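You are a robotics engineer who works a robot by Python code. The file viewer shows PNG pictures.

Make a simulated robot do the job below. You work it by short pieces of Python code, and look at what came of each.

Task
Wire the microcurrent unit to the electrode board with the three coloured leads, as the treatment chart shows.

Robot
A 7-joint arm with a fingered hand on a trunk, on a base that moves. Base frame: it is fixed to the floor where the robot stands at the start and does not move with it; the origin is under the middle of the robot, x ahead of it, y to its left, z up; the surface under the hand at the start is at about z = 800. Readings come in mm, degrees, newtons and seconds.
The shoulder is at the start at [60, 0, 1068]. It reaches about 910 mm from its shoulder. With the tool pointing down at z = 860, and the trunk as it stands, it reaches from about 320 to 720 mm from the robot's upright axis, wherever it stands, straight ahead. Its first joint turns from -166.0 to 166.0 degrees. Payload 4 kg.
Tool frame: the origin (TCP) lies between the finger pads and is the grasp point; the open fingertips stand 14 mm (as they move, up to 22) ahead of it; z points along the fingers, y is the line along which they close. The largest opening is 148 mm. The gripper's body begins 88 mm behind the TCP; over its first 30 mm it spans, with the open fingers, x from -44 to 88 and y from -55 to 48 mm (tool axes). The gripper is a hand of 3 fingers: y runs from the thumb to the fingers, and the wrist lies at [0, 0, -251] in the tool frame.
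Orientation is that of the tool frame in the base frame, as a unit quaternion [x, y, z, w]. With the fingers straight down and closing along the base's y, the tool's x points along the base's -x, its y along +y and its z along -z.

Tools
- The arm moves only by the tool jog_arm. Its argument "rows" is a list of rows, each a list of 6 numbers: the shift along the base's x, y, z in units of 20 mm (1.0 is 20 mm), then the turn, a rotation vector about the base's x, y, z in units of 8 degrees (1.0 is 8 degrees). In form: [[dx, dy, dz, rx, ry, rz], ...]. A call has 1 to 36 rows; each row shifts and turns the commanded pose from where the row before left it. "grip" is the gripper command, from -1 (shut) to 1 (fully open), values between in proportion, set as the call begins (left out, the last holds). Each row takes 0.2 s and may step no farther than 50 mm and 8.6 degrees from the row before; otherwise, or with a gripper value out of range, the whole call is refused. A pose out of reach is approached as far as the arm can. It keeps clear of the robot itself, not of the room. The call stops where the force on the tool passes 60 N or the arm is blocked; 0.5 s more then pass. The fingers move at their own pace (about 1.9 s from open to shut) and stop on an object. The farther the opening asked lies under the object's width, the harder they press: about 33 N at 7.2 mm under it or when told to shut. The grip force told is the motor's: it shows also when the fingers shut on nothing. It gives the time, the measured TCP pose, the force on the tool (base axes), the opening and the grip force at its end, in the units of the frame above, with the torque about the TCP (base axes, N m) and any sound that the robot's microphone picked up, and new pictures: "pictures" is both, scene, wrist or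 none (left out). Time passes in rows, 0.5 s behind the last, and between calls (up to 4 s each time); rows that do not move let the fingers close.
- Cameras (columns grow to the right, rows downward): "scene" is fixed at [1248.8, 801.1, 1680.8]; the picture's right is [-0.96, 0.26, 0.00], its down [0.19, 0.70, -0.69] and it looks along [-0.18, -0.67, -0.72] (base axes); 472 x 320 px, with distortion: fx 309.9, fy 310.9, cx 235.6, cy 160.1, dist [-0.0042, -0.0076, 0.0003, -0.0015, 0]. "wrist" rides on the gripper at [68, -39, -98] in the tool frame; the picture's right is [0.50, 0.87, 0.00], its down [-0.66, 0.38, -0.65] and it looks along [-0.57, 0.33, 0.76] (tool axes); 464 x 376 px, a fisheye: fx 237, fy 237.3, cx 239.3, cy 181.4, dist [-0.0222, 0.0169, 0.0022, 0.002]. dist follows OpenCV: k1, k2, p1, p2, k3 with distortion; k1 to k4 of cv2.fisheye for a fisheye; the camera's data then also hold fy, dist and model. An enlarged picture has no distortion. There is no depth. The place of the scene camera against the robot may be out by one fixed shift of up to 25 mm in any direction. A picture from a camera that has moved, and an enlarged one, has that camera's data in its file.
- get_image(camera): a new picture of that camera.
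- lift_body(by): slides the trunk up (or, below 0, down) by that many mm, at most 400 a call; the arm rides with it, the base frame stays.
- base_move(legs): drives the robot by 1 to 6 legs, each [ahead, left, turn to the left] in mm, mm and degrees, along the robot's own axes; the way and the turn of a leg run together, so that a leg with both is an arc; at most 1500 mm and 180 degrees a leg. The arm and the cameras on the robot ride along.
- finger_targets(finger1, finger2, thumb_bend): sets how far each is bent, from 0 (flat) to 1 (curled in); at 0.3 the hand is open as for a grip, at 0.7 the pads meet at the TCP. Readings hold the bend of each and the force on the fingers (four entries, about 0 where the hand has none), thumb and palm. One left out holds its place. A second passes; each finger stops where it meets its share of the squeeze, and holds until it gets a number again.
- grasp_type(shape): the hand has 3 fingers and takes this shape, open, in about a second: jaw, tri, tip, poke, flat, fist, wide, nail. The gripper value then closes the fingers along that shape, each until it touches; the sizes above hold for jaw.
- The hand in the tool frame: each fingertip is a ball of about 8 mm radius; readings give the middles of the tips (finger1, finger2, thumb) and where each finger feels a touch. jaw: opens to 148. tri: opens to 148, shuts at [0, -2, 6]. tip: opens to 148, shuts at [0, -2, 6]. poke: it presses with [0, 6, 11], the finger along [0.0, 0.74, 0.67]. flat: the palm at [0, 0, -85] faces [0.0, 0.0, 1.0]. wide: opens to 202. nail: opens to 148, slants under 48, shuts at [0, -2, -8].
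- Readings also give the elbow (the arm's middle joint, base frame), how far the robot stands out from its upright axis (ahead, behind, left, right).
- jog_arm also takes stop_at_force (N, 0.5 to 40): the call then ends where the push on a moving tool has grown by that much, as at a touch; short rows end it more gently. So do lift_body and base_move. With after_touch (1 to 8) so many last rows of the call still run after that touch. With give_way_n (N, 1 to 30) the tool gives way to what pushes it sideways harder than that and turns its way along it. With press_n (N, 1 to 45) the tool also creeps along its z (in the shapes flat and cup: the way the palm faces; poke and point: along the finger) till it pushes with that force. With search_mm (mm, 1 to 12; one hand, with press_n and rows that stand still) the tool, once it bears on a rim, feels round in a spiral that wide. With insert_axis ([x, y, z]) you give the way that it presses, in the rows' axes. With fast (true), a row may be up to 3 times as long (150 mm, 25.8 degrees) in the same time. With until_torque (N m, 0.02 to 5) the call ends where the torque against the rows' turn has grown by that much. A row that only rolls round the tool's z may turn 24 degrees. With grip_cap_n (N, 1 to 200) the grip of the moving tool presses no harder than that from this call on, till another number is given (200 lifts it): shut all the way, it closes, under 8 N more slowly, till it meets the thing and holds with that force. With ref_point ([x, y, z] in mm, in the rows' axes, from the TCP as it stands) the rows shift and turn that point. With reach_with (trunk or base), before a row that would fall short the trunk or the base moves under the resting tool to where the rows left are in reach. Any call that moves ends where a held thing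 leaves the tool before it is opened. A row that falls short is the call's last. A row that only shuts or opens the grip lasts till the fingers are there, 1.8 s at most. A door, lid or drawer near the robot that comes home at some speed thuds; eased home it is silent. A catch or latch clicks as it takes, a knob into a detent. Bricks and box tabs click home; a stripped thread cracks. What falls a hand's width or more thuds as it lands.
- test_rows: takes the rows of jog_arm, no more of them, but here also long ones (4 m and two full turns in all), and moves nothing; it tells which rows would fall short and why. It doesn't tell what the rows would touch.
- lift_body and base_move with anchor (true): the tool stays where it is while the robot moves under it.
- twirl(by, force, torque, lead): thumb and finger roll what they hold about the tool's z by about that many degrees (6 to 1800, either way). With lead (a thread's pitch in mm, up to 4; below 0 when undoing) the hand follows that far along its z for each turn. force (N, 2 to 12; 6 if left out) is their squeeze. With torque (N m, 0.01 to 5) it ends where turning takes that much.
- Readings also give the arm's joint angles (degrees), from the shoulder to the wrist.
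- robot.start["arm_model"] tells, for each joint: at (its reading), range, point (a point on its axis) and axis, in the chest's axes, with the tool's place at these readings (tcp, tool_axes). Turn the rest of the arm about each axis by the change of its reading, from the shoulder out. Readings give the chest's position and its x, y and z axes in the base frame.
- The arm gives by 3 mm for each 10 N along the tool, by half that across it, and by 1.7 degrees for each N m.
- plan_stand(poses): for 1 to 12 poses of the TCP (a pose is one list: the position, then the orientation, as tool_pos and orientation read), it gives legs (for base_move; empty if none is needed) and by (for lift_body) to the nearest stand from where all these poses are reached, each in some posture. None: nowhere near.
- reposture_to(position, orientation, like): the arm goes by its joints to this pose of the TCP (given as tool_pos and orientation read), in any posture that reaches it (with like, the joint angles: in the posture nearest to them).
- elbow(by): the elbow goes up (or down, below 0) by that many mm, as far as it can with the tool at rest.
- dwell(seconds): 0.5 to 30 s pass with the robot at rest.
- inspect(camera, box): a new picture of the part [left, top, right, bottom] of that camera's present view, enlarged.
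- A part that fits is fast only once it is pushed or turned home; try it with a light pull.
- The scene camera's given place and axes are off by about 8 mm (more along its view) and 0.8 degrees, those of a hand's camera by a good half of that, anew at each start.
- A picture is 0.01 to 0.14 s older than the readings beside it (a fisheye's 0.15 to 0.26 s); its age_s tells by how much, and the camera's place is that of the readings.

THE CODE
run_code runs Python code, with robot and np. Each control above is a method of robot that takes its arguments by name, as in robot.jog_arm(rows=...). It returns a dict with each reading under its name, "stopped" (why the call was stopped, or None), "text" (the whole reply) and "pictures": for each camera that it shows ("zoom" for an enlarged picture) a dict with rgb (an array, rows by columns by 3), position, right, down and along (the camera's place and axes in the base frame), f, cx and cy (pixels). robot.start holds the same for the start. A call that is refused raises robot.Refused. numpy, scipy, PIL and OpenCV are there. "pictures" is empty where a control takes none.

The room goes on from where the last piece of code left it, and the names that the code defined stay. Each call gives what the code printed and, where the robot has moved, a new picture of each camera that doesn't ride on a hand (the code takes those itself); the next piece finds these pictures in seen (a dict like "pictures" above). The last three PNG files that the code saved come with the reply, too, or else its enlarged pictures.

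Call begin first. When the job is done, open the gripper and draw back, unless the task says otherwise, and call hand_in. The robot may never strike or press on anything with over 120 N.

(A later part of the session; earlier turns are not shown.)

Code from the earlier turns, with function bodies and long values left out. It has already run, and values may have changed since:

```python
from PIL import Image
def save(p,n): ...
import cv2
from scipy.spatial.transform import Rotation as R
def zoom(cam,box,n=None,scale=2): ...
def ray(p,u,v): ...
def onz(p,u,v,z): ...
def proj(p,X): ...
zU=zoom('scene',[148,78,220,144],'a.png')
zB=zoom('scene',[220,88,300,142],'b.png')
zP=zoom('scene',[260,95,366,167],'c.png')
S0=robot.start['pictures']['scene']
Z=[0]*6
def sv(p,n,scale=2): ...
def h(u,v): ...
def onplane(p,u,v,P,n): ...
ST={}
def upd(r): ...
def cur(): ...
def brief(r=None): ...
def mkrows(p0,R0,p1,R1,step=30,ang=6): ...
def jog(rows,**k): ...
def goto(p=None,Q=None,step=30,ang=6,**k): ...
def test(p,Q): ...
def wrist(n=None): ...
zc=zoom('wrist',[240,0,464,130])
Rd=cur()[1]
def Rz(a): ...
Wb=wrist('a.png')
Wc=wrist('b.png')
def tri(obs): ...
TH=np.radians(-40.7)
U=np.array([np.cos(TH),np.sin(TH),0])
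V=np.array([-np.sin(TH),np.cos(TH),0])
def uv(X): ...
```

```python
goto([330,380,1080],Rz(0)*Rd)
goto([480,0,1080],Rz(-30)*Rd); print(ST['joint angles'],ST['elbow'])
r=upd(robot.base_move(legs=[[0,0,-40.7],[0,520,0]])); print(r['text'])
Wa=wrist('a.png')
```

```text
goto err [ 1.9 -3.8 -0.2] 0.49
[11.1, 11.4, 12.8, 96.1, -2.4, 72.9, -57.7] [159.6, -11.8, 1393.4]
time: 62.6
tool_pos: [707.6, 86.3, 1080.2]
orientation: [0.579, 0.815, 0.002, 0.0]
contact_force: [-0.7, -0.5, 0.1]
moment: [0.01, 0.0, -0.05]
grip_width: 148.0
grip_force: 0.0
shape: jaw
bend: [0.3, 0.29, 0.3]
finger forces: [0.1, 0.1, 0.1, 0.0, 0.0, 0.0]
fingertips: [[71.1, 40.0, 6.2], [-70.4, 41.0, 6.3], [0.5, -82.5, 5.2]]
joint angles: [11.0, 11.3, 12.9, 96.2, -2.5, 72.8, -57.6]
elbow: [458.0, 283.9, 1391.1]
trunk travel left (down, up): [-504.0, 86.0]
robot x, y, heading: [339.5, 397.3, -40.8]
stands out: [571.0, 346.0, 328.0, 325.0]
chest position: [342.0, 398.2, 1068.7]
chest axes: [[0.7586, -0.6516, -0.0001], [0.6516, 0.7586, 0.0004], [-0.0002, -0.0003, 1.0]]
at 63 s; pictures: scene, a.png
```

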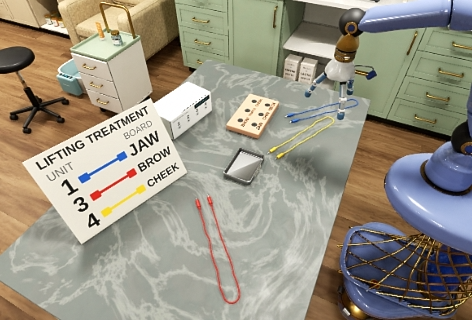

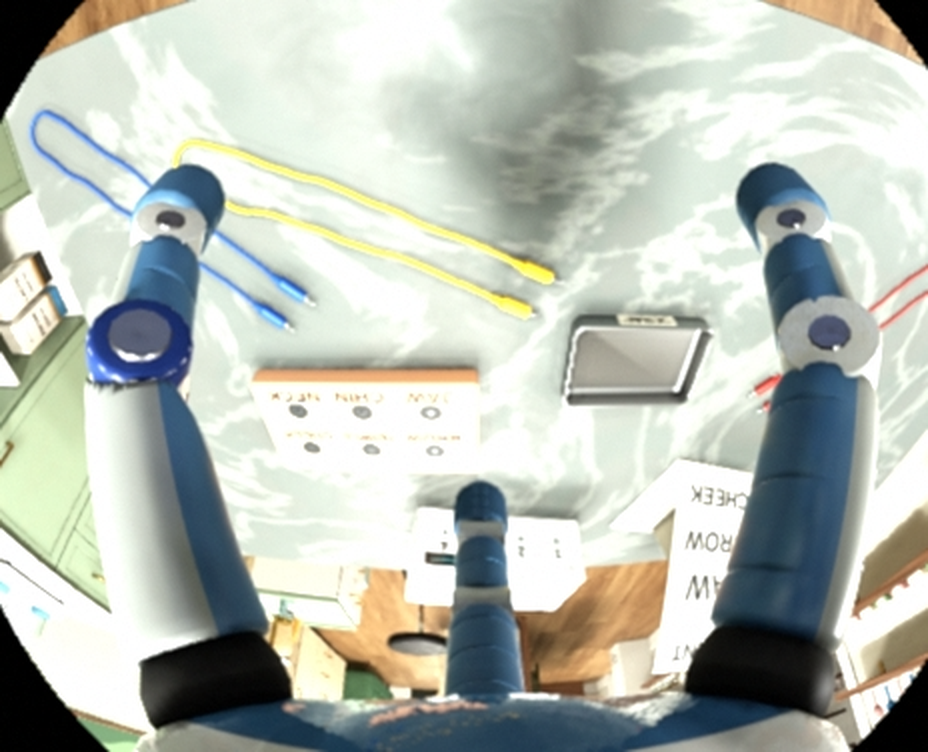

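```python
z=zoom('wrist',[270,140,370,215]); Image.fromarray(np.asarray(z['rgb']).astype(np.uint8)[::-1,::-1]).resize((928,696)).save('a.png'); print(z['rgb'].shape,z['f'])
for q in [(40,55),(165,0),(770,3),(920,62)]: print(uv(onz(Wa,*h(*q),800)))
print(uv(np.r_[ST['robot x, y, heading'][:2],0]))
zoom('scene',[300,130,472,320],'b.png')
for nm,q,zz in [('s1',(557,542),840),('s2',(521,541),840),('jaw',(430,413),828),('brow',(434,451),828),('cheek',(312,448),828)]:
    print(nm,onz(Wa,*h(*q),zz),uv(onz(Wa,*h(*q),zz)))
```

```text
(464, 464, 3) 934.1
[337.37 109.29 800.  ]
[334.39 271.25 800.  ]
[343.49 760.16 800.  ]
[343.18 950.4  800.  ]
[ -1.69 522.59   0.  ]
s1 [1216.73 -195.07  840.  ] [1049.65  645.54  840.  ]
s2 [1174.58 -232.62  840.  ] [1042.18  589.59  840.  ]
jaw [ 893.15 -143.44  828.  ] [770.67 473.68 828.  ]
brow [ 942.73 -186.36  828.  ] [836.24 473.46 828.  ]
cheek [ 844.04 -302.48  828.  ] [837.14 321.08 828.  ]
at 63 s; pictures: a.png, b.png
```

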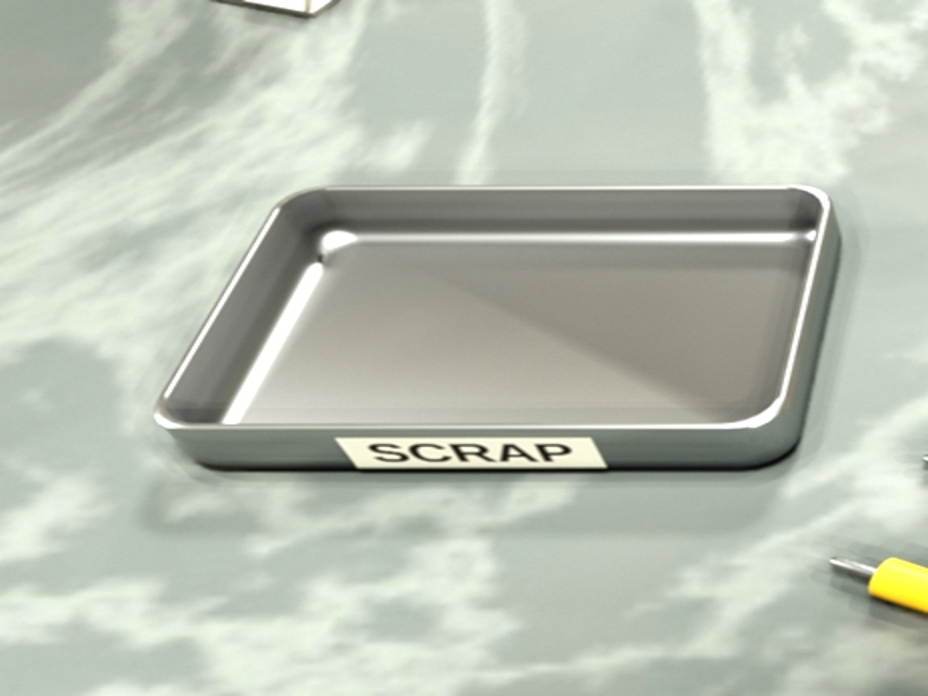

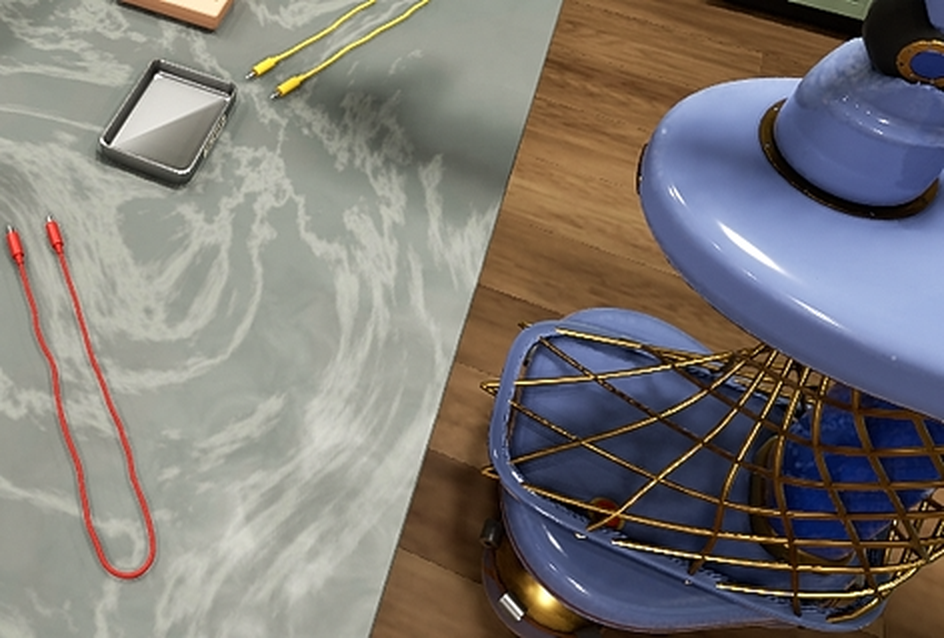

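```python
r=upd(robot.base_move(legs=[[70,0,0]])); brief(); print(ST['robot x, y, heading'],uv(np.r_[ST['robot x, y, heading'][:2],0]),ST['stands out'])
def B(u,v,z): return u*U+v*V+np.array([0,0,z])
def penR(head,tilt,roll=0):
    # tool z leans by tilt from straight down toward heading; thumb (-y) on the forward/upper side; roll about tool z
    f=np.array([np.cos(np.radians(head)),np.sin(np.radians(head)),0]); t=np.radians(tilt)
    z=f*np.sin(t)+np.array([0,0,-np.cos(t)]); y=-f*np.cos(t)+np.array([0,0,-np.sin(t)]); x=np.cross(y,z)
    return R.from_matrix(np.c_[x,y,z])*R.from_euler('z',roll,degrees=True)
test(B(760,430,980),penR(-40.7,30))
```

```text
t 64.0 pos [760.1, 40.8, 1080.1] F [0.1, -0.1, -0.3] M [0.02, 0.02, -0.04] w 148.0 gf 0.1 stop None
[395.4, 355.7, -40.4] [ 67.81 527.51   0.  ] [572.0, 338.0, 329.0, 325.0]
every row is in reach
fingertips at the last pose, as now bent (base frame): [[785.0, -201.0, 954.0], [878.0, -93.0, 953.0], [913.0, -216.0, 1015.0]]
at 64 s; pictures: scene
```

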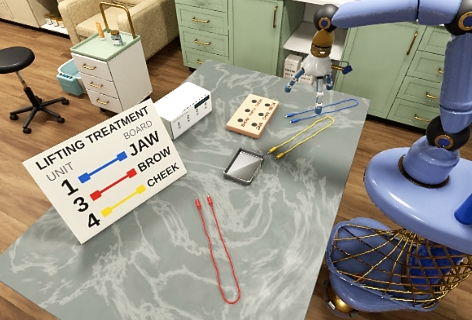

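```python
def zat(X,half=40,cam='wrist',ref=None):
    p=ref or wrist()
    if cam=='scene': p=S0
    c=proj(p,X); Wd_,Hd=(464,376) if cam=='wrist' else (472,320)
    hx=half; hy=half if cam=='wrist' else half*320/472
    cx=np.clip(c[0],hx,Wd_-hx); cy=np.clip(c[1],hy,Hd-hy)
    z=zoom(cam,[int(round(cx-hx)),int(round(cy-hy)),int(round(cx+hx)),int(round(cy+hy))]); z['tcp']=cur(); return z
def mont(ps,n,cols=2,scale=1):
    ims=[np.asarray(p['rgb'] if isinstance(p,dict) else p).astype(np.uint8) for p in ps]
    H=max(i.shape[0] for i in ims); W=max(i.shape[1] for i in ims); rows=(len(ims)+cols-1)//cols
    M=np.zeros((H*rows,W*cols,3),np.uint8)
    for k,i in enumerate(ims): M[(k//cols)*H:(k//cols)*H+i.shape[0],(k%cols)*W:(k%cols)*W+i.shape[1]]=i
    im=Image.fromarray(M)
    if scale!=1: im=im.resize((int(im.width*scale),int(im.height*scale)),Image.LANCZOS)
    im.save(n)
CAL=[]; WS=[]
Bc=B(803,397,828)
for pos,Q in [(B(720,400,1000),penR(-40.7,0,120)),(B(760,420,960),penR(-40.7,20,180)),(B(780,400,960),penR(-40.7,25,240)),(B(740,360,990),penR(-40.7,10,290))]:
    goto(pos,Q,ang=8); upd(robot.dwell(seconds=0.5)); print(ST['joint angles'])
    w=wrist(); WS.append(w); CAL.append(zat(Bc,85,ref=w))
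mont(WS,'a.png'); mont(CAL,'b.png')
```

```text
[15.8, 49.1, 8.7, 49.8, -6.6, 81.7, -69.1]
goto err [ 0.04 -2.12  2.2 ] 0.37
[10.3, 40.8, -1.2, 74.0, 5.9, 45.8, -14.5]
[5.6, 42.2, -12.3, 74.4, 21.1, 40.9, 33.9]
[4.0, 48.4, -26.2, 57.0, 24.4, 69.7, 82.4]
at 74 s; pictures: scene, a.png, b.png
```

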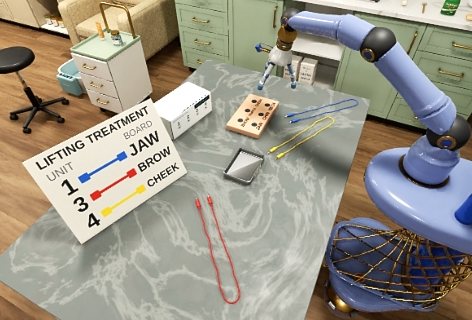

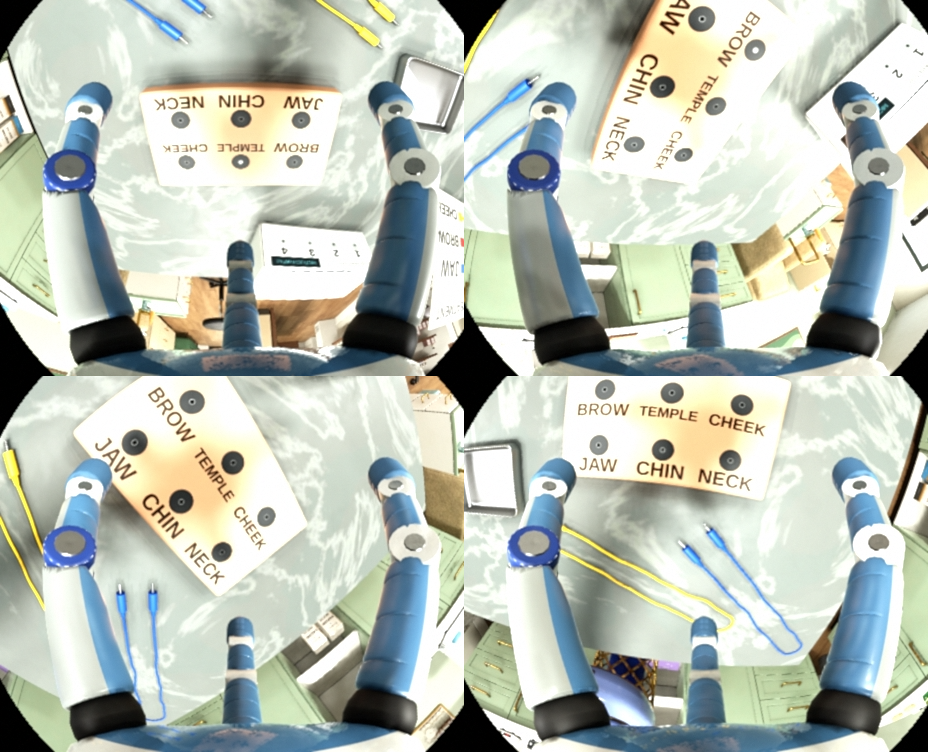

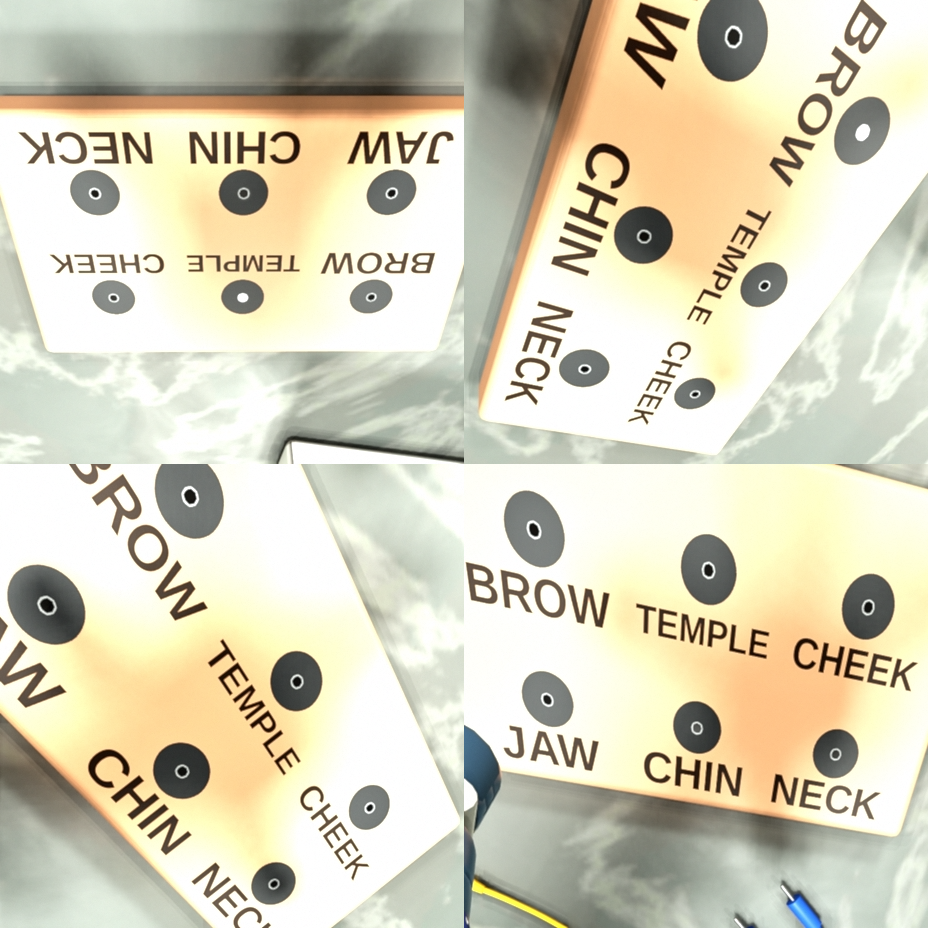

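```python
UC=[]; WU=[]
Uc=B(1030,562,840)
for pos,Q in [(B(850,540,960),penR(-40.7,45,240)),(B(900,560,920),penR(-45,65,240)),(B(860,470,960),penR(-30,45,180)),(B(800,600,960),penR(-50,20,120))]:
    goto(pos,Q,ang=8); upd(robot.dwell(seconds=0.5)); print(ST['joint angles'],ST['tool_pos'])
    w=wrist(); WU.append(w); UC.append(zat(Uc,90,ref=w))
mont(WU,'a.png'); mont(UC,'b.png')
```

```text
[-6.8, 43.1, -8.3, 81.6, 18.6, 11.0, 46.3] [996.4, -144.9, 959.8]
[-7.3, 54.5, -3.2, 81.7, 20.4, -21.8, 47.7] [1047.4, -161.7, 920.3]
[32.8, 53.4, 41.9, 75.1, -40.7, 19.7, 5.5] [958.3, -206.2, 959.8]
[12.2, 54.5, 44.2, 61.3, -49.2, 61.0, -18.9] [997.7, -65.8, 960.0]
at 83 s; pictures: scene, a.png, b.png
```

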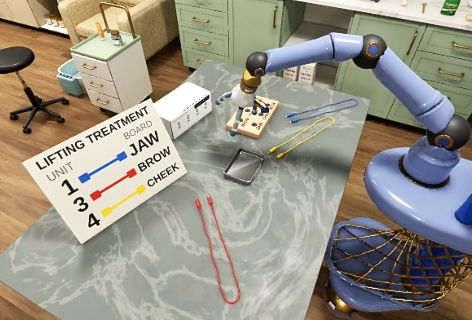

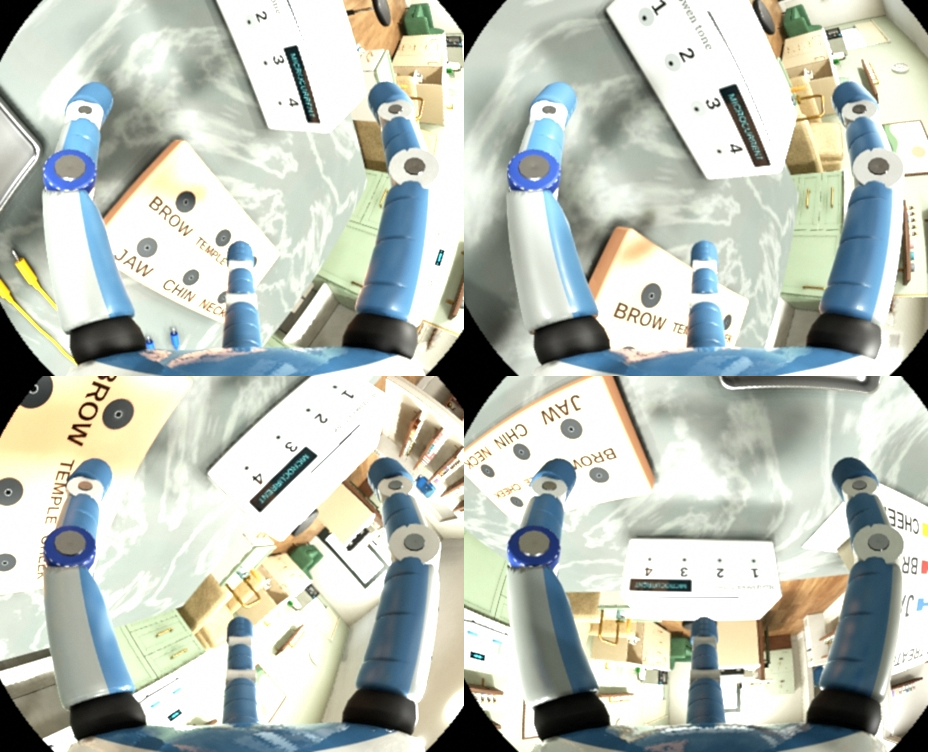

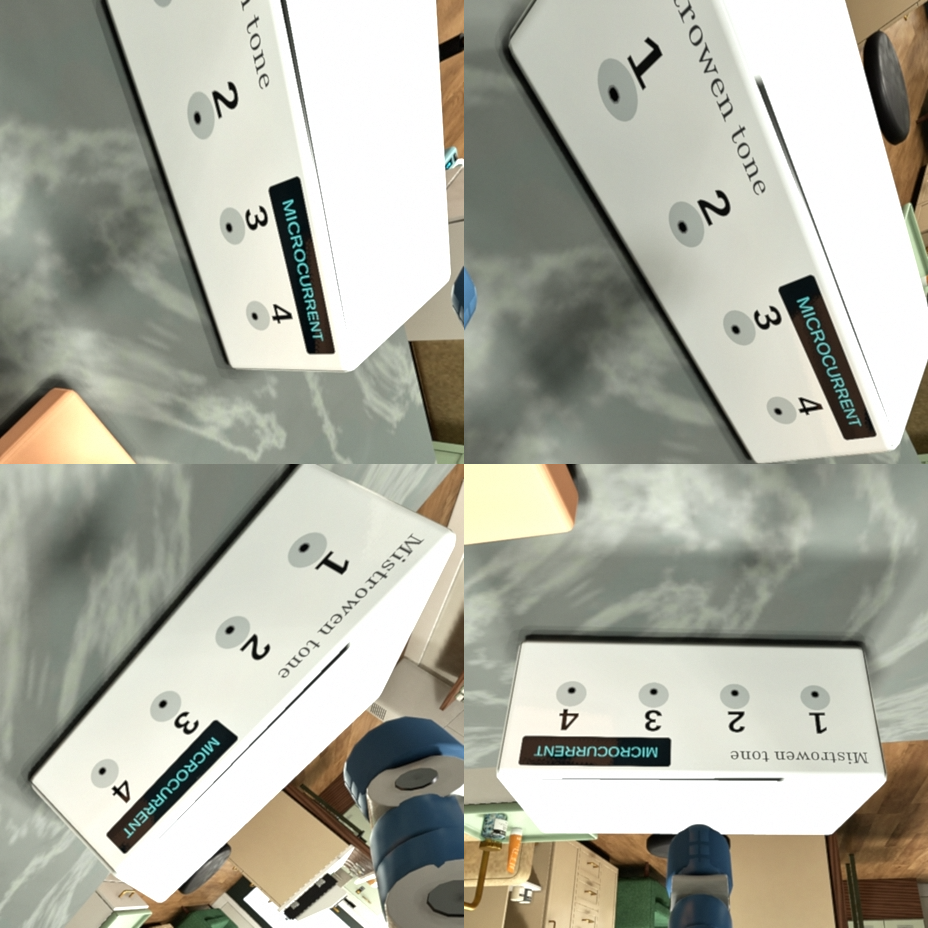

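```python
from scipy.optimize import least_squares
from scipy import ndimage as ndi
def refine_dark(p,u,v,rad=7):
    g=np.asarray(p['rgb']).astype(float).mean(2)
    for it in range(3):
        yy,xx=np.mgrid[:g.shape[0],:g.shape[1]]; m=(xx-u)**2+(yy-v)**2<=rad**2
        lo,hi=g[m].min(),np.percentile(g[m],80); w=np.clip((hi+lo)/2+0.2*(hi-lo)-g,0,None)*m
        u,v=(w*xx).sum()/w.sum(),(w*yy).sum()/w.sum()
    return u,v
def refine_ring(p,u,v,rad=11):
    g=np.asarray(p['rgb']).astype(float).mean(2)
    yy,xx=np.mgrid[:g.shape[0],:g.shape[1]]; m=(xx-u)**2+(yy-v)**2<=rad**2
    bg=np.median(g[m&((xx-u)**2+(yy-v)**2>(rad-2)**2)]); b=ndi.binary_fill_holes(ndi.binary_closing((g>bg+0.3*(g[m].max()-bg))&m,iterations=1))
    return xx[b].mean(),yy[b].mean()
bo=[dict(neck=(95,193),chin=(243,193),jaw=(391,193),cheek=(113,297),temple=(242,297),brow=(371,297)),
    dict(jaw=(733,36),brow=(862,132),chin=(644,236),temple=(764,285),neck=(584,369),cheek=(695,394)),
    dict(brow=(190,496),jaw=(47,605),temple=(297,681),chin=(182,771),cheek=(370,807),neck=(274,883)),
    dict(brow=(534,529),temple=(708,569),cheek=(868,607),jaw=(547,699),chin=(697,728),neck=(835,754))]
uo=[dict(s2=(197,118),s3=(229,227),s4=(255,316)),dict(s1=(613,94),s2=(683,227),s3=(735,329),s4=(778,411)),
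    dict(s1=(304,548),s2=(230,629),s3=(163,704),s4=(102,771)),dict(s4=(571,690),s3=(653,691),s2=(735,693),s1=(815,694))]
OBS=[]
for k in range(4):
    for nm,(u,v) in bo[k].items():
        u-=464*(k%2); v-=464*(k//2); q=refine_ring(CAL[k],u,v,12 if k else 9)
        if np.hypot(q[0]-u,q[1]-v)>1.5: print('ref',k,nm,q,u,v); q=(u,v)
        OBS.append((CAL[k],nm,q))
    for nm,(u,v) in uo[k].items():
        u-=464*(k%2); v-=464*(k//2); OBS.append((UC[k],nm,refine_dark(UC[k],u,v)))
HE=np.zeros(6)
def corr(p,he=None):
    he=HE if he is None else he
    t,Q=p['tcp']; q=dict(p)
    dR=Q*R.from_rotvec(np.radians(he[3:]))*Q.inv()
    q['position']=np.array(p['position'])+Q.apply(he[:3])
    for k in ('right','down','along'): q[k]=dR.apply(np.array(p[k],float))
    return q
names=sorted({o[1] for o in OBS})
X0={n:tri([(o[0],o[2]) for o in OBS if o[1]==n]) for n in names}
for n in names: print(n,uv(X0[n][0]),X0[n][1])
def res(x):
    out=[]
    for p,n,q in OBS:
        i=names.index(n); out+=list((proj(corr(p,x[:6]),x[6+3*i:9+3*i])-q))
    return np.r_[out,x[:3]/5,x[3:6]/0.5]
s=least_squares(res,np.r_[np.zeros(6),np.concatenate([X0[n][0] for n in names])])
print('he',s.x[:6],'rms',np.sqrt(np.mean(s.fun[:-6]**2)))
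print('sd',np.sqrt(np.diag(np.linalg.inv(s.jac.T@s.jac)))[:12])
HE=s.x[:6].copy(); SK={n:s.x[6+3*i:9+3*i] for i,n in enumerate(names)}
for n in names: print(n,SK[n],uv(SK[n]))
d=SK['s1']-SK['s4']; print(np.degrees(np.arctan2(d[1],d[0])),np.linalg.norm(d)/3)
print(CAL[0]['f'],CAL[0]['cx'],CAL[0]['cy'],CAL[0]['along'],WS[0]['along'])
```

```text
brow [836.67 482.03 824.29] [1.7, 0.7, 1.2, 2.2]
cheek [836.18 325.94 824.7 ] [1.0, 1.2, 1.1, 2.2]
chin [768.74 404.1  825.08] [1.2, 0.9, 1.1, 2.1]
jaw [768.91 482.11 824.85] [1.7, 0.5, 1.2, 2.0]
neck [768.54 326.22 825.2 ] [0.9, 1.3, 1.1, 2.2]
s1 [1030.33  646.13  847.78] [1.6, 1.2, 1.0]
s2 [1022.94  592.08  846.43] [2.1, 0.5, 2.3, 1.5]
s3 [1011.27  537.5   846.87] [2.1, 0.5, 2.2, 1.4]
s4 [1000.03  482.92  847.  ] [1.9, 0.5, 2.1, 1.5]
temple [836.46 403.94 824.52] [1.2, 1.0, 1.1, 2.2]
he [-0.14  2.13  4.41 -0.04 -0.57  0.15] rms 0.7483459571303371
sd [0.95 0.87 0.72 0.17 0.16 0.12 0.63 0.34 1.08 0.33 0.62 1.05]
brow [ 944.75 -180.99  829.31] [834.27 478.85 829.31]
cheek [ 845.74 -295.05  829.77] [833.59 327.81 829.77]
chin [ 845.93 -195.3   829.27] [768.68 403.57 829.27]
jaw [ 895.56 -138.1   829.27] [769.   479.3  829.27]
neck [ 796.29 -252.4   829.62] [768.29 327.91 829.62]
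s1 [1202.89 -186.21  846.81] [1033.38  643.23  846.81]
s2 [1158.75 -219.17  847.72] [1021.41  589.46  847.72]
s3 [1115.07 -251.85  848.37] [1009.6   536.2   848.37]
s4 [1071.69 -284.79  848.74] [998.2  482.94 848.74]
temple [ 895.32 -238.11  829.29] [834.05 403.32 829.29]
36.92036997103306 54.70403302606537
553.6 238.8 342.4 [ 0.49 -0.42 -0.76] [ 0.49 -0.42 -0.76]
at 83 s; pictures: none, as the robot has not moved
```

```python
AM=robot.start['arm_model']
def fk(q):
    Rm=R.identity(); t=np.zeros(3); pts=[]
    for i in range(7):
        a=np.array(AM['axis'][i]); p=np.array(AM['point'][i]); pts.append(Rm.apply(p)+t)
        Ri=R.from_rotvec(a*np.radians(q[i]-AM['at'][i]))
        t=Rm.apply(p-Ri.apply(p))+t; Rm=Rm*Ri
    return Rm.apply(AM['tcp'])+t,pts
for j4 in [2,5,10,15,20,25,30,35,40,50,60]:
    q=list(AM['at']); q[3]=j4; _,pts=fk(q); print(j4,round(np.linalg.norm(pts[5]-pts[1]),1))
HEAD=-52.7
Ain=np.array([np.cos(np.radians(HEAD)),np.sin(np.radians(HEAD)),0])
for s_ in ['s1','s3','s4']:
  for beta in [45,35,25,15]:
    Q=penR(HEAD,90-beta,240); tip=SK[s_]-22*Ain; p=tip-Q.apply([0,0,6]); w=p+Q.apply([0,0,-251])
    r=robot.plan_stand(poses=[list(map(float,np.r_[p,Q.as_quat()]))])
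    print(s_,beta,uv(w),r['text'].split('\n')[:3])
for k in (1,2,3): pass
for nm,obs in dict(b1=[(WS[0],(186,42)),(WS[2],(152,582-376)),(WS[3],(706-464,523-376))],b2=[(WS[0],(213,17)),(WS[2],(120,583-376)),(WS[3],(681-464,540-376))]).items():
    X,e=tri([(corr(p),q) for p,q in obs]); print(nm,X,uv(X),e)
for nm,a,b in [('box corner',(305,321),(289,354)),('box2',(523,323),(526,357)),('spike',(276,182),(244,211)),('spike2',(241,258),(212,297))]:
    X,e=tri([(corr(Wb),h(*a)),(corr(Wc),h(*b))]); print(nm,X,uv(X),e)
for q in [(40,55),(165,0),(770,3),(920,62)]: print(uv(onz(corr(Wa),*h(*q),800)))
```

```text
2 661.2
5 662.5
10 663.8
15 663.9
20 662.6
25 660.1
30 656.4
35 651.4
40 645.1
50 629.0
60 608.1
s1 45 [ 834.1   685.59 1028.54] ['legs: None', 'by: None']
s1 35 [805.94 691.57 994.22] ['legs: None', 'by: None']
s1 25 [784.03 696.23 955.42] ['legs: None', 'by: None']
s1 15 [769.04 699.42 913.33] ['legs: None', 'by: None']
s3 45 [ 810.33  578.56 1030.1 ] ['legs: None', 'by: None']
s3 35 [782.16 584.55 995.78] ['legs: None', 'by: None']
s3 25 [760.25 589.2  956.99] ['legs: None', 'by: None']
s3 15 [745.27 592.39 914.89] ['legs: []', 'by: -100.0']
s4 45 [ 798.92  525.3  1030.46] ['legs: None', 'by: None']
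s4 35 [770.76 531.29 996.15] ['legs: None', 'by: None']
s4 25 [748.85 535.95 957.35] ['legs: []', 'by: -100.0']
s4 15 [733.86 539.13 915.25] ['legs: []', 'by: -100.0']
b1 [ 731.6  -183.65  795.86] [674.41 337.84 795.86] [1.4, 1.9, 0.5]
b2 [ 730.25 -140.67  800.27] [645.36 369.55 800.27] [1.7, 0.9, 1.9]
box corner [ 440.23 -125.52  125.57] [415.6  191.91 125.57] [1.5, 1.5]
box2 [697.33 187.46 135.93] [406.43 596.85 135.93] [0.2, 0.2]
spike [237.94 126.6  248.44] [ 97.84 251.15 248.44] [1.6, 1.6]
spike2 [270.74   6.43 266.39] [201.07 181.43 266.39] [3.0, 3.0]
[341.32 113.08 800.  ]
[338.91 274.19 800.  ]
[349.46 756.83 800.  ]
[349.77 943.2  800.  ]
at 83 s; pictures: scene
```

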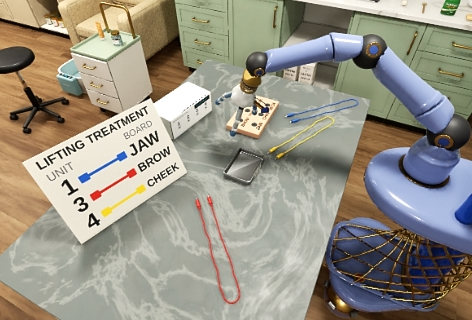

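```python
E1=np.array([np.cos(np.radians(30)),np.sin(np.radians(30)),0])
def zc(X,half=40):
    return corr(zat(X,half))
y1=np.array([866,8,807.]); 
def hover(P,head,tilt,dz):
    Q=penR(head,tilt,240); return P-Q.apply(-8.6*E1+[0,0,6])+[0,0,dz],Q
goto(B(720,560,1000),penR(-20,30,200),ang=8)
p,Q=hover(y1,23,45,120); goto(p,Q,ang=8,grip=-0.3); print(ST['joint angles'])
upd(robot.dwell(seconds=0.5)); v1=zc(y1,45)
p,Q=hover(y1,23,45,50); goto(p,Q); upd(robot.dwell(seconds=0.5)); v2=zc(y1,50); w=wrist('b.png')
mont([v1,v2],'a.png'); print(ST['fingertips'],ST['joint angles'])
```

```text
[61.4, 57.7, 69.1, 105.3, -16.2, 32.4, -4.7]
[[28.5, 17.0, 5.9], [-28.8, 16.8, 6.3], [-0.1, -34.3, 5.9]] [58.2, 64.5, 62.6, 105.2, -19.2, 26.5, -8.2]
at 89 s; pictures: scene, b.png, a.png
```

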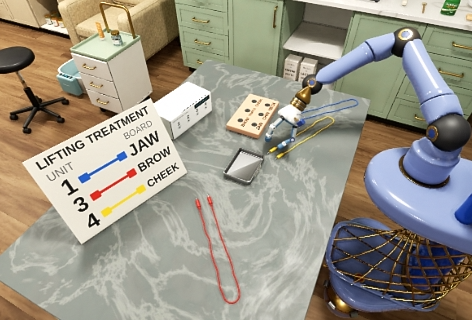

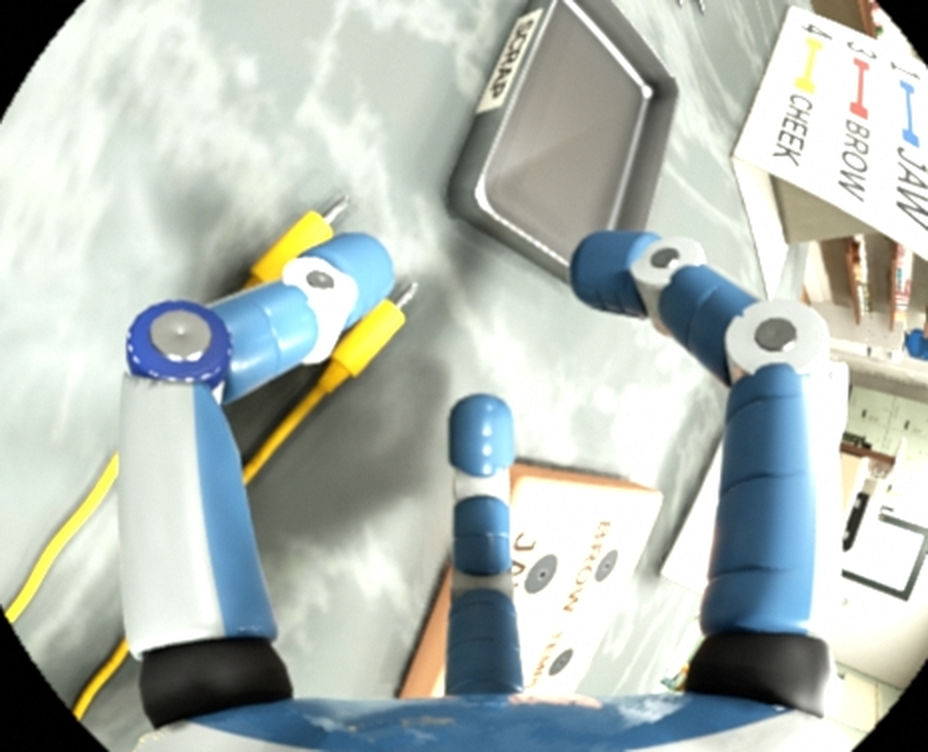

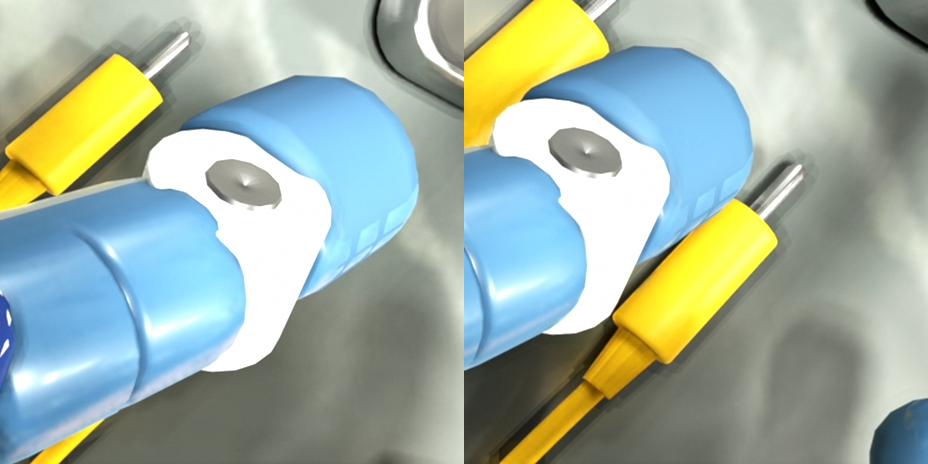

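```python
so=[(zU,n,refine_dark(zU,*h(*q),rad=4)) for n,q in dict(s1=(428,477),s2=(517,411),s3=(601,347),s4=(683,286)).items()]
so+=[(zB,n,h(*q)) for n,q in dict(brow=(239,380),temple=(323,265),cheek=(401,157),jaw=(403,430),chin=(483,311),neck=(557,200)).items()]
SC=np.zeros(6)
def scorr(p,x=None):
    x=SC if x is None else x; q=dict(p); dR=R.from_rotvec(np.radians(x[3:]))
    q['position']=np.array(p['position'])+x[:3]
    for k in ('right','down','along'): q[k]=dR.apply(np.array(p[k],float))
    return q
s=least_squares(lambda x:np.r_[np.concatenate([proj(scorr(p,x),SK[n])-q for p,n,q in so]),x[:3]/20,x[3:]/0.8],np.zeros(6))
print(s.x,s.fun[:-6]); SC=s.x.copy()
sP=scorr(zP)
print('y1 tip',tri([(v2,(801-464,166)),(sP,h(65,516))]))
print('y2 tip',tri([(v1,(187,33)),(sP,h(130,569))]))
for zz in (804,807):
    F=onz(v2,756-464,221,zz); Rr=onz(v2,640-464,340.5,zz); T=onz(v2,801-464,166,zz)
    print(zz,F,Rr,T,np.linalg.norm(F-Rr),np.linalg.norm(T-F),np.degrees(np.arctan2(*(F-Rr)[[1,0]])))
    o=v2['position']; a=ray(v2,735-464,199)[1]; b=ray(v2,777-464,243)[1]; print('dia',np.arccos(a@b)*np.linalg.norm(F-o))
```

```text
[-10.44  16.26 -10.85  -0.08  -0.56  -0.52] [-0.29  0.09  0.23 -0.39  0.42 -0.35  0.24 -0.28 -0.36  0.95 -0.65  0.52 -0.42  0.    0.51  0.1   0.17 -0.13  0.24 -0.66]
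y1 tip (array([890.02,  12.69, 801.72]), [0.6, 0.6])
y2 tip (array([872.42,  51.54, 800.07]), [0.9, 0.9])
804 [877.63   6.7  804.  ] [850.91  -4.47 804.  ] [889.24  12.82 804.  ] 28.961123218609067 13.125491924195263 22.683121323798137
dia 10.518946429594564
807 [876.27   7.61 807.  ] [850.06  -3.34 807.  ] [887.66  13.61 807.  ] 28.40756523414061 12.874613503497677 22.683121323798133
dia 10.317889076247281
at 89 s; pictures: none, as the robot has not moved
```

```python
zz=801.5
F=onz(v2,756-464,221,zz); Rr=onz(v2,640-464,340.5,zz)
ax=(F-Rr)/np.linalg.norm(F-Rr); head=np.degrees(np.arctan2(ax[1],ax[0])); print(F,Rr,head,np.linalg.norm(F-Rr))
Pp=Rr+11*ax
def gfor(r): return (2*r-16)/148*2-1     # opening = 2r-16
def tips():
    t,Q=cur(); return t+Q.apply(np.array(ST['fingertips']))
TILT=48
Q=penR(head,TILT,240)
def pinchpose(P,Q,r1=15.3): return P-Q.apply(-0.5*r1*E1+[0,0,6])
pg=pinchpose(Pp+[0,0,2.5],Q)
goto(pg+[0,0,22],Q,grip=gfor(21)); upd(robot.jog_arm(rows=[Z]*3)); goto(pg+[0,0,22],Q)
print(tips(),ST['fingertips'])
v3=zc(Pp,55); s3=zat(Pp,20,'scene')
mont([v3,s3],'a.png')
def draw(p,pts,col=(255,0,0)):
    im=np.ascontiguousarray(np.asarray(p['rgb']).astype(np.uint8)).copy()
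    for X in pts:
        u,v=proj(p,X); cv2.drawMarker(im,(int(round(u)),int(round(v))),col,cv2.MARKER_CROSS,9,1)
    return im
mont([draw(v3,[F,Rr,Pp,*tips()]),draw(scorr(s3),[F,Rr,*tips()])],'a.png')
```

```text
[878.77   5.94 801.5 ] [851.62  -5.4  801.5 ] 22.683121323798048 29.422421538999536
[[878.49   5.86 846.18]
 [866.09 -18.76 823.34]
 [852.54  14.6  822.78]] [[18.0, 9.9, 5.2], [-17.8, 10.0, 4.9], [0.0, -21.3, 5.6]]
at 91 s; pictures: scene, a.png
```

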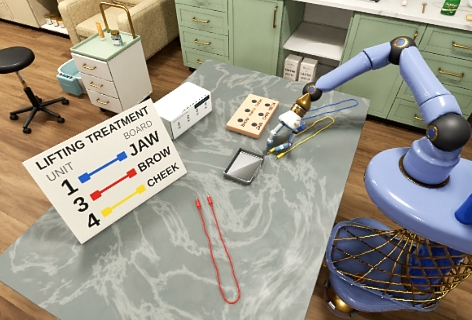

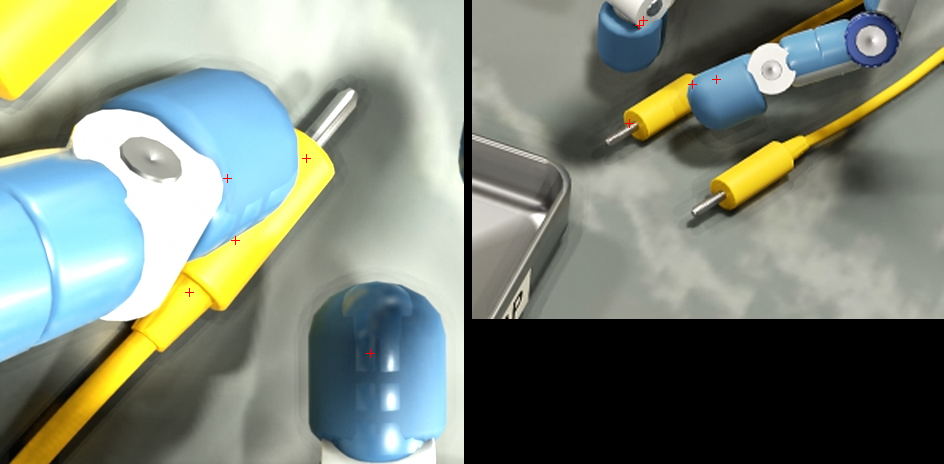

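```python
r=jog([[0,0,-0.1,0,0,0]]*14,stop_at_force=2.5); print(r['text'])
print(tips())
v4=zc(Pp,55); s4=zat(Pp,20,'scene')
mont([draw(v4,[F,Rr,Pp,*tips()]),draw(scorr(s4),[F,Rr,*tips()])],'a.png',scale=1.5)
```

```text
STOPPED: stopped in row 9: the force on the tool changed by as much as was asked; the commanded pose now lies on the row's line, as far along as the tool got
time: 93.7
tool_pos: [861.8, -0.5, 820.7]
orientation: [0.819, 0.405, 0.406, 0.024]
contact_force: [-0.4, 0.0, 2.6]
moment: [-0.01, 0.01, 0.03]
grip_width: 26.3
grip_force: 0.0
shape: jaw
bend: [0.63, 0.64, 0.63]
finger forces: [0.1, 0.0, 0.0, 0.1, 1.7, 0.0]
fingertips: [[18.0, 9.9, 5.2], [-17.8, 10.0, 4.9], [0.5, -20.5, 6.8]]
touch: [-, -, [-4.5, -22.3, 14.7]]
joint angles: [59.5, 72.8, 60.6, 103.2, -20.8, 24.5, -13.7]
elbow: [415.8, -11.5, 1153.1]
joints allow a turn about the tool's z of: [250.0, -190.0]
trunk travel left (down, up): [-504.0, 86.0]
robot x, y, heading: [395.2, 355.9, -40.4]
stands out: [619.0, 338.0, 329.0, 347.0]
chest position: [395.4, 353.1, 1069.3]
chest axes: [[0.7585, -0.6517, 0.0], [0.6517, 0.7585, 0.0001], [0.0, 0.0, 1.0]]
stopped in row 9: the force on the tool changed by as much as was asked; the commanded pose now lies on the row's line, as far along as the tool got
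[[877.9    6.65 832.48]
 [865.5  -17.94 809.61]
 [853.43  15.56 808.93]]
at 94 s; pictures: scene, a.png
```

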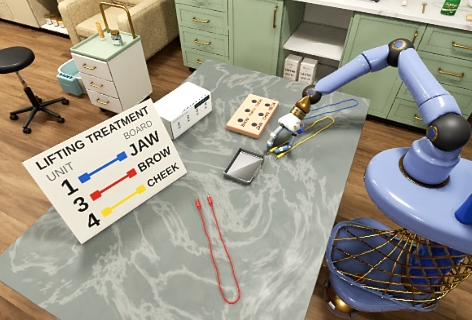

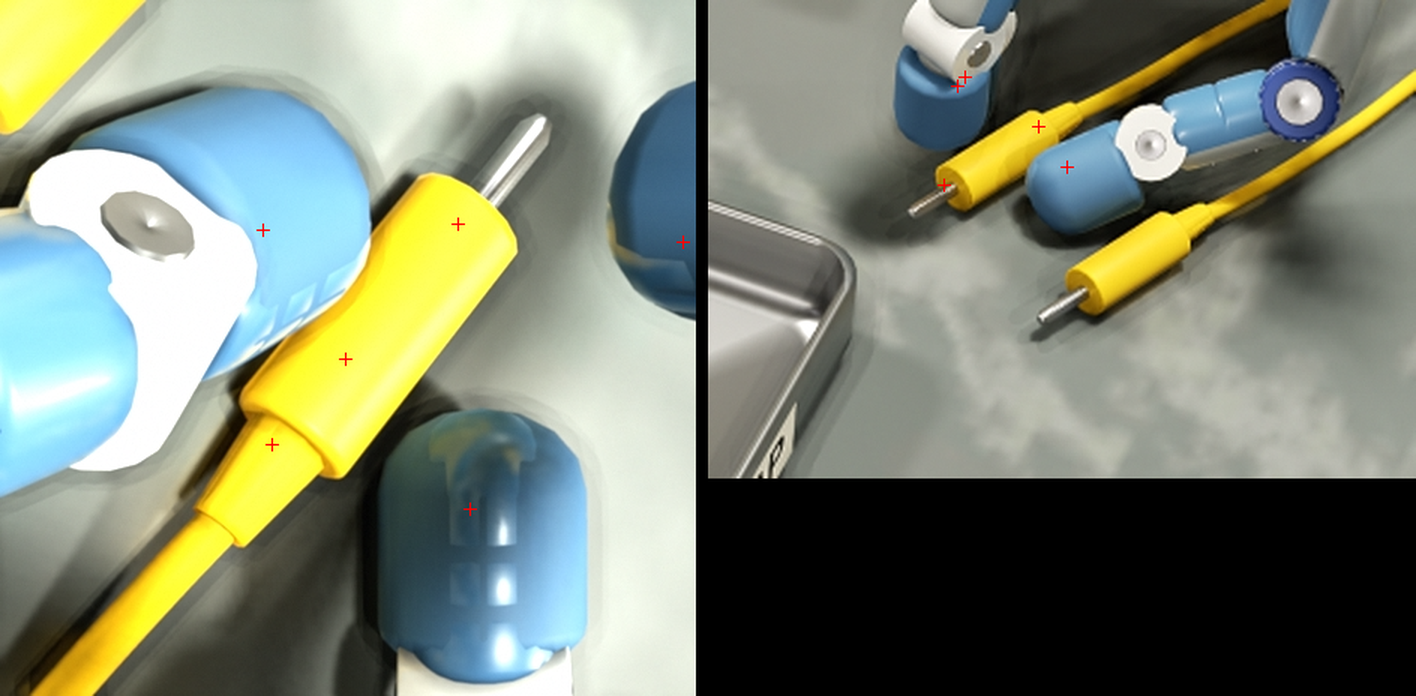

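```python
zz=806
F=onz(v4,468.5/1.5,214/1.5,zz); Rr=onz(v4,291.5/1.5,438/1.5,zz); T=onz(v4,543/1.5,118/1.5,zz)
ax=(F-Rr)/np.linalg.norm(F-Rr); lat=np.cross([0,0,1],ax)
print(F,Rr,T,np.degrees(np.arctan2(ax[1],ax[0])),np.linalg.norm(F-Rr),np.linalg.norm(T-F))
a=ray(v4,420/1.5,178/1.5)[1]; b=ray(v4,517/1.5,250/1.5)[1]; print('dia',np.arccos(a@b)*np.linalg.norm(F-v4['position']))
for t in tips(): print((t-Rr)@ax,(t-Rr)@lat,t[2]-zz)
print(tri([(v2,(801-464,166)),(v4,(543/1.5,118/1.5)),(v3,(352,91))]))
print(tri([(scorr(s4),((910-708)/1.5,213/1.5)),(v4,(543/1.5,118/1.5))]))
```

```text
[877.03   7.89 806.  ] [851.42  -3.8  806.  ] [888.96  13.47 806.  ] 24.543549210733765 28.151387167884508 13.17443123656806
dia 11.590158219997434
28.424226214497825 -1.484033575742756 26.482409083001585
6.928548005625063 -18.70738468492829 3.6125163217683394
9.867891223882829 16.784005245001747 2.925856080496146
(array([886.92,  14.26, 808.03]), [0.4, 0.3, 0.6])
(array([890.11,  13.63, 803.83]), [0.9, 0.9])
at 94 s; pictures: none, as the robot has not moved
```

```python
head=24.2; Q=penR(head,TILT,240); Pp=Rr+11*ax
pg=pinchpose(Pp+[0,0,3.5],Q,17.4)
goto(pg+[0,0,3],Q,step=3,grip=gfor(19.3),grip_cap_n=15)
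r=jog([[0,0,-0.03,0,0,0]]*10,stop_at_force=2.5); brief(); print(r.get('touch'),r['finger forces'])
for t in tips(): print((t-Rr)@ax,(t-Rr)@lat,t[2]-zz)
r=upd(robot.finger_targets(finger2=0.70,thumb_bend=0.70)); print(r['text'])
for t in tips(): print((t-Rr)@ax,(t-Rr)@lat,t[2]-zz)
v4=zc(Pp,55); s4=zat(Pp,20,'scene')
mont([v4,s4],'a.png',scale=1.5)
```

```text
STOPPED: stopped in row 6: the force on the tool changed by as much as was asked; the commanded pose now lies on the row's line, as far along as the tool got
t 96.3 pos [862.8, 2.6, 820.2] F [0.1, 0.9, 1.9] M [0.02, 0.03, 0.0] w 22.8 gf 0.1 stop stopped in row 6: the force on the tool changed by as much as was asked; the commanded pose now lies on the row's line, as far along as the tool got
[None, None, [-5.1, -19.7, 14.7]] [0.1, 0.1, 0.1, 0.0, 1.8, 0.1]
30.067818957230894 0.39854986108519563 23.725485463587574
9.82478923752353 -14.875306743871837 3.7971375095233952
11.065342456262591 17.463767242540154 2.7747278984340937
time: 97.6
tool_pos: [862.6, 2.2, 820.4]
orientation: [0.813, 0.416, 0.407, 0.023]
contact_force: [-0.9, -0.8, 1.2]
mean force: [-0.52, -0.17, 0.78]
moment: [-0.03, 0.02, -0.02]
grip_width: 13.4
grip_force: 3.4
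shape: fingers
bend: [0.64, 0.67, 0.7]
finger forces: [0.0, 3.5, 0.0, 0.0, 3.3, 0.0]
fingertips: [[15.7, 9.8, 6.3], [-9.5, 6.6, 7.6], [-0.1, -12.6, 9.7]]
touch: [-, [-8.9, 1.3, 10.4], [-4.6, -9.4, 11.0]]
joint angles: [59.1, 73.2, 60.9, 102.7, -21.2, 25.4, -14.6]
elbow: [418.3, -12.0, 1147.1]
trunk travel left (down, up): [-504.0, 86.0]
robot x, y, heading: [395.2, 355.9, -40.4]
stands out: [614.0, 338.0, 329.0, 346.0]
chest position: [395.4, 353.1, 1069.4]
chest axes: [[0.7585, -0.6517, 0.0], [0.6517, 0.7585, 0.0001], [-0.0001, -0.0001, 1.0]]
29.696204255162595 0.08671903221085435 23.965179968466373
14.94474449903617 -9.703459477353281 5.702736544481468
15.703858449627836 11.607892161102983 3.1220317275592606
at 98 s; pictures: scene, a.png
```

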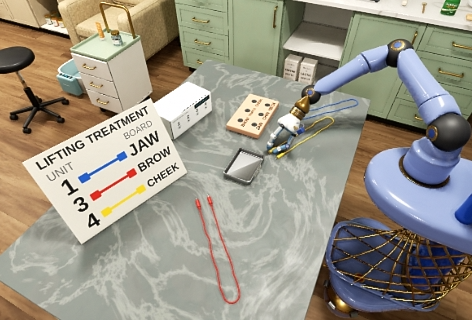

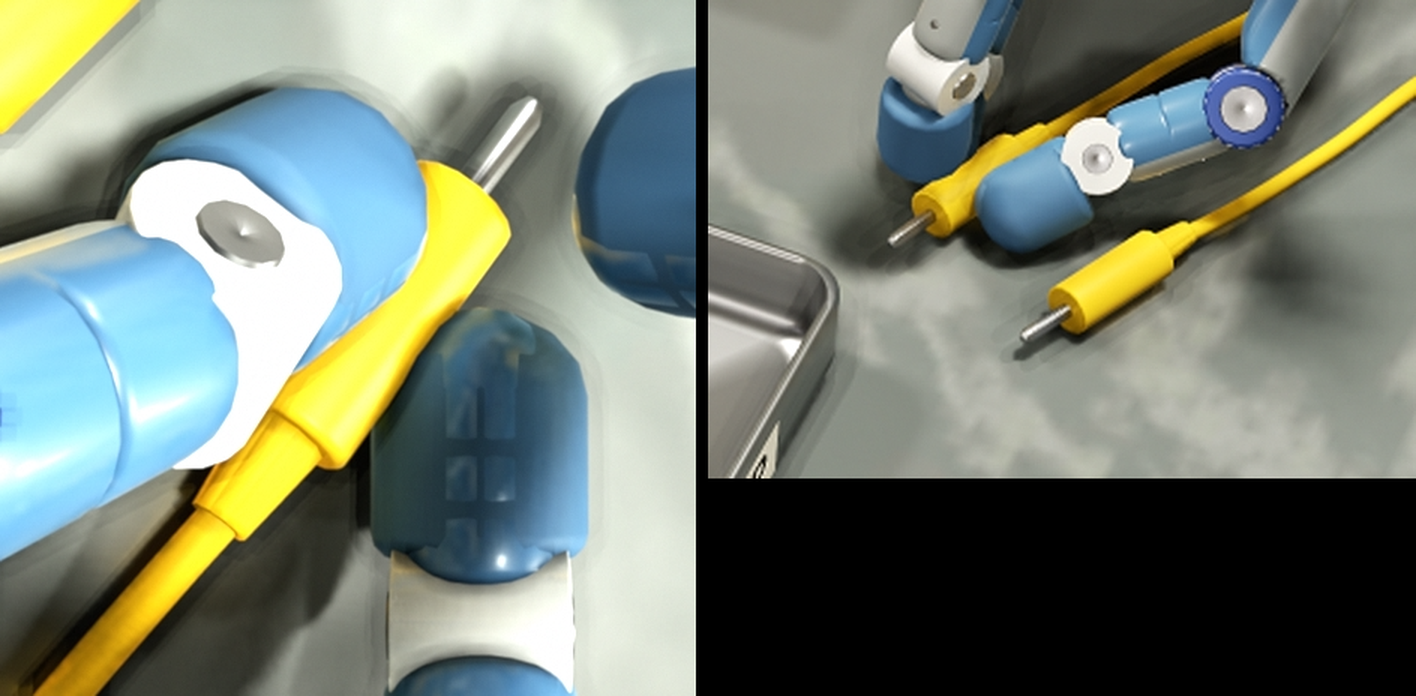

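```python
def touches():
    t,Q=cur(); return [None if c is None else t+Q.apply(c) for c in (ST.get('touch') or [None]*3)]
for t in touches():
    if t is not None: print((t-Rr)@ax,(t-Rr)@lat,t[2]-zz)
def fing():
    print('bend',ST['bend'],'ff',ST['finger forces'],'tips',ST['fingertips'],'touch',ST.get('touch'),'gf',ST['grip_force'])
def look(n='a.png',half=60,shalf=22,X=None):
    t,Q=cur(); X=t+Q.apply([0,0,12]) if X is None else X
    v=zc(X,half); s=zat(X+[10,-16,10],shalf,'scene'); mont([v,s],n,scale=1.5); return v,scorr(s)
r=jog([[0,0,0.25,0,0,0]]*8); brief(); fing()
v,s=look()
```

```text
15.64553561447638 -4.833944095632471 2.2261416932362863
15.097587061046745 6.580201899821191 0.5657129602690247
STOPPED: stopped in row 4: the held thing left the tool; the commanded pose is now the measured one
t 98.8 pos [863.1, 2.5, 832.7] F [-1.2, 0.1, 0.5] M [-0.03, -0.03, -0.01] w 11.0 gf 0.1 stop stopped in row 4: the held thing left the tool; the commanded pose is now the measured one
bend [0.64, 0.7, 0.7] ff [0.0, 0.0, 0.0, 0.0, 0.1, 0.1] tips [[15.7, 9.8, 6.3], [-7.2, 3.6, 5.8], [-0.4, -11.0, 7.0]] touch None gf 0.1
at 99 s; pictures: scene, a.png
```

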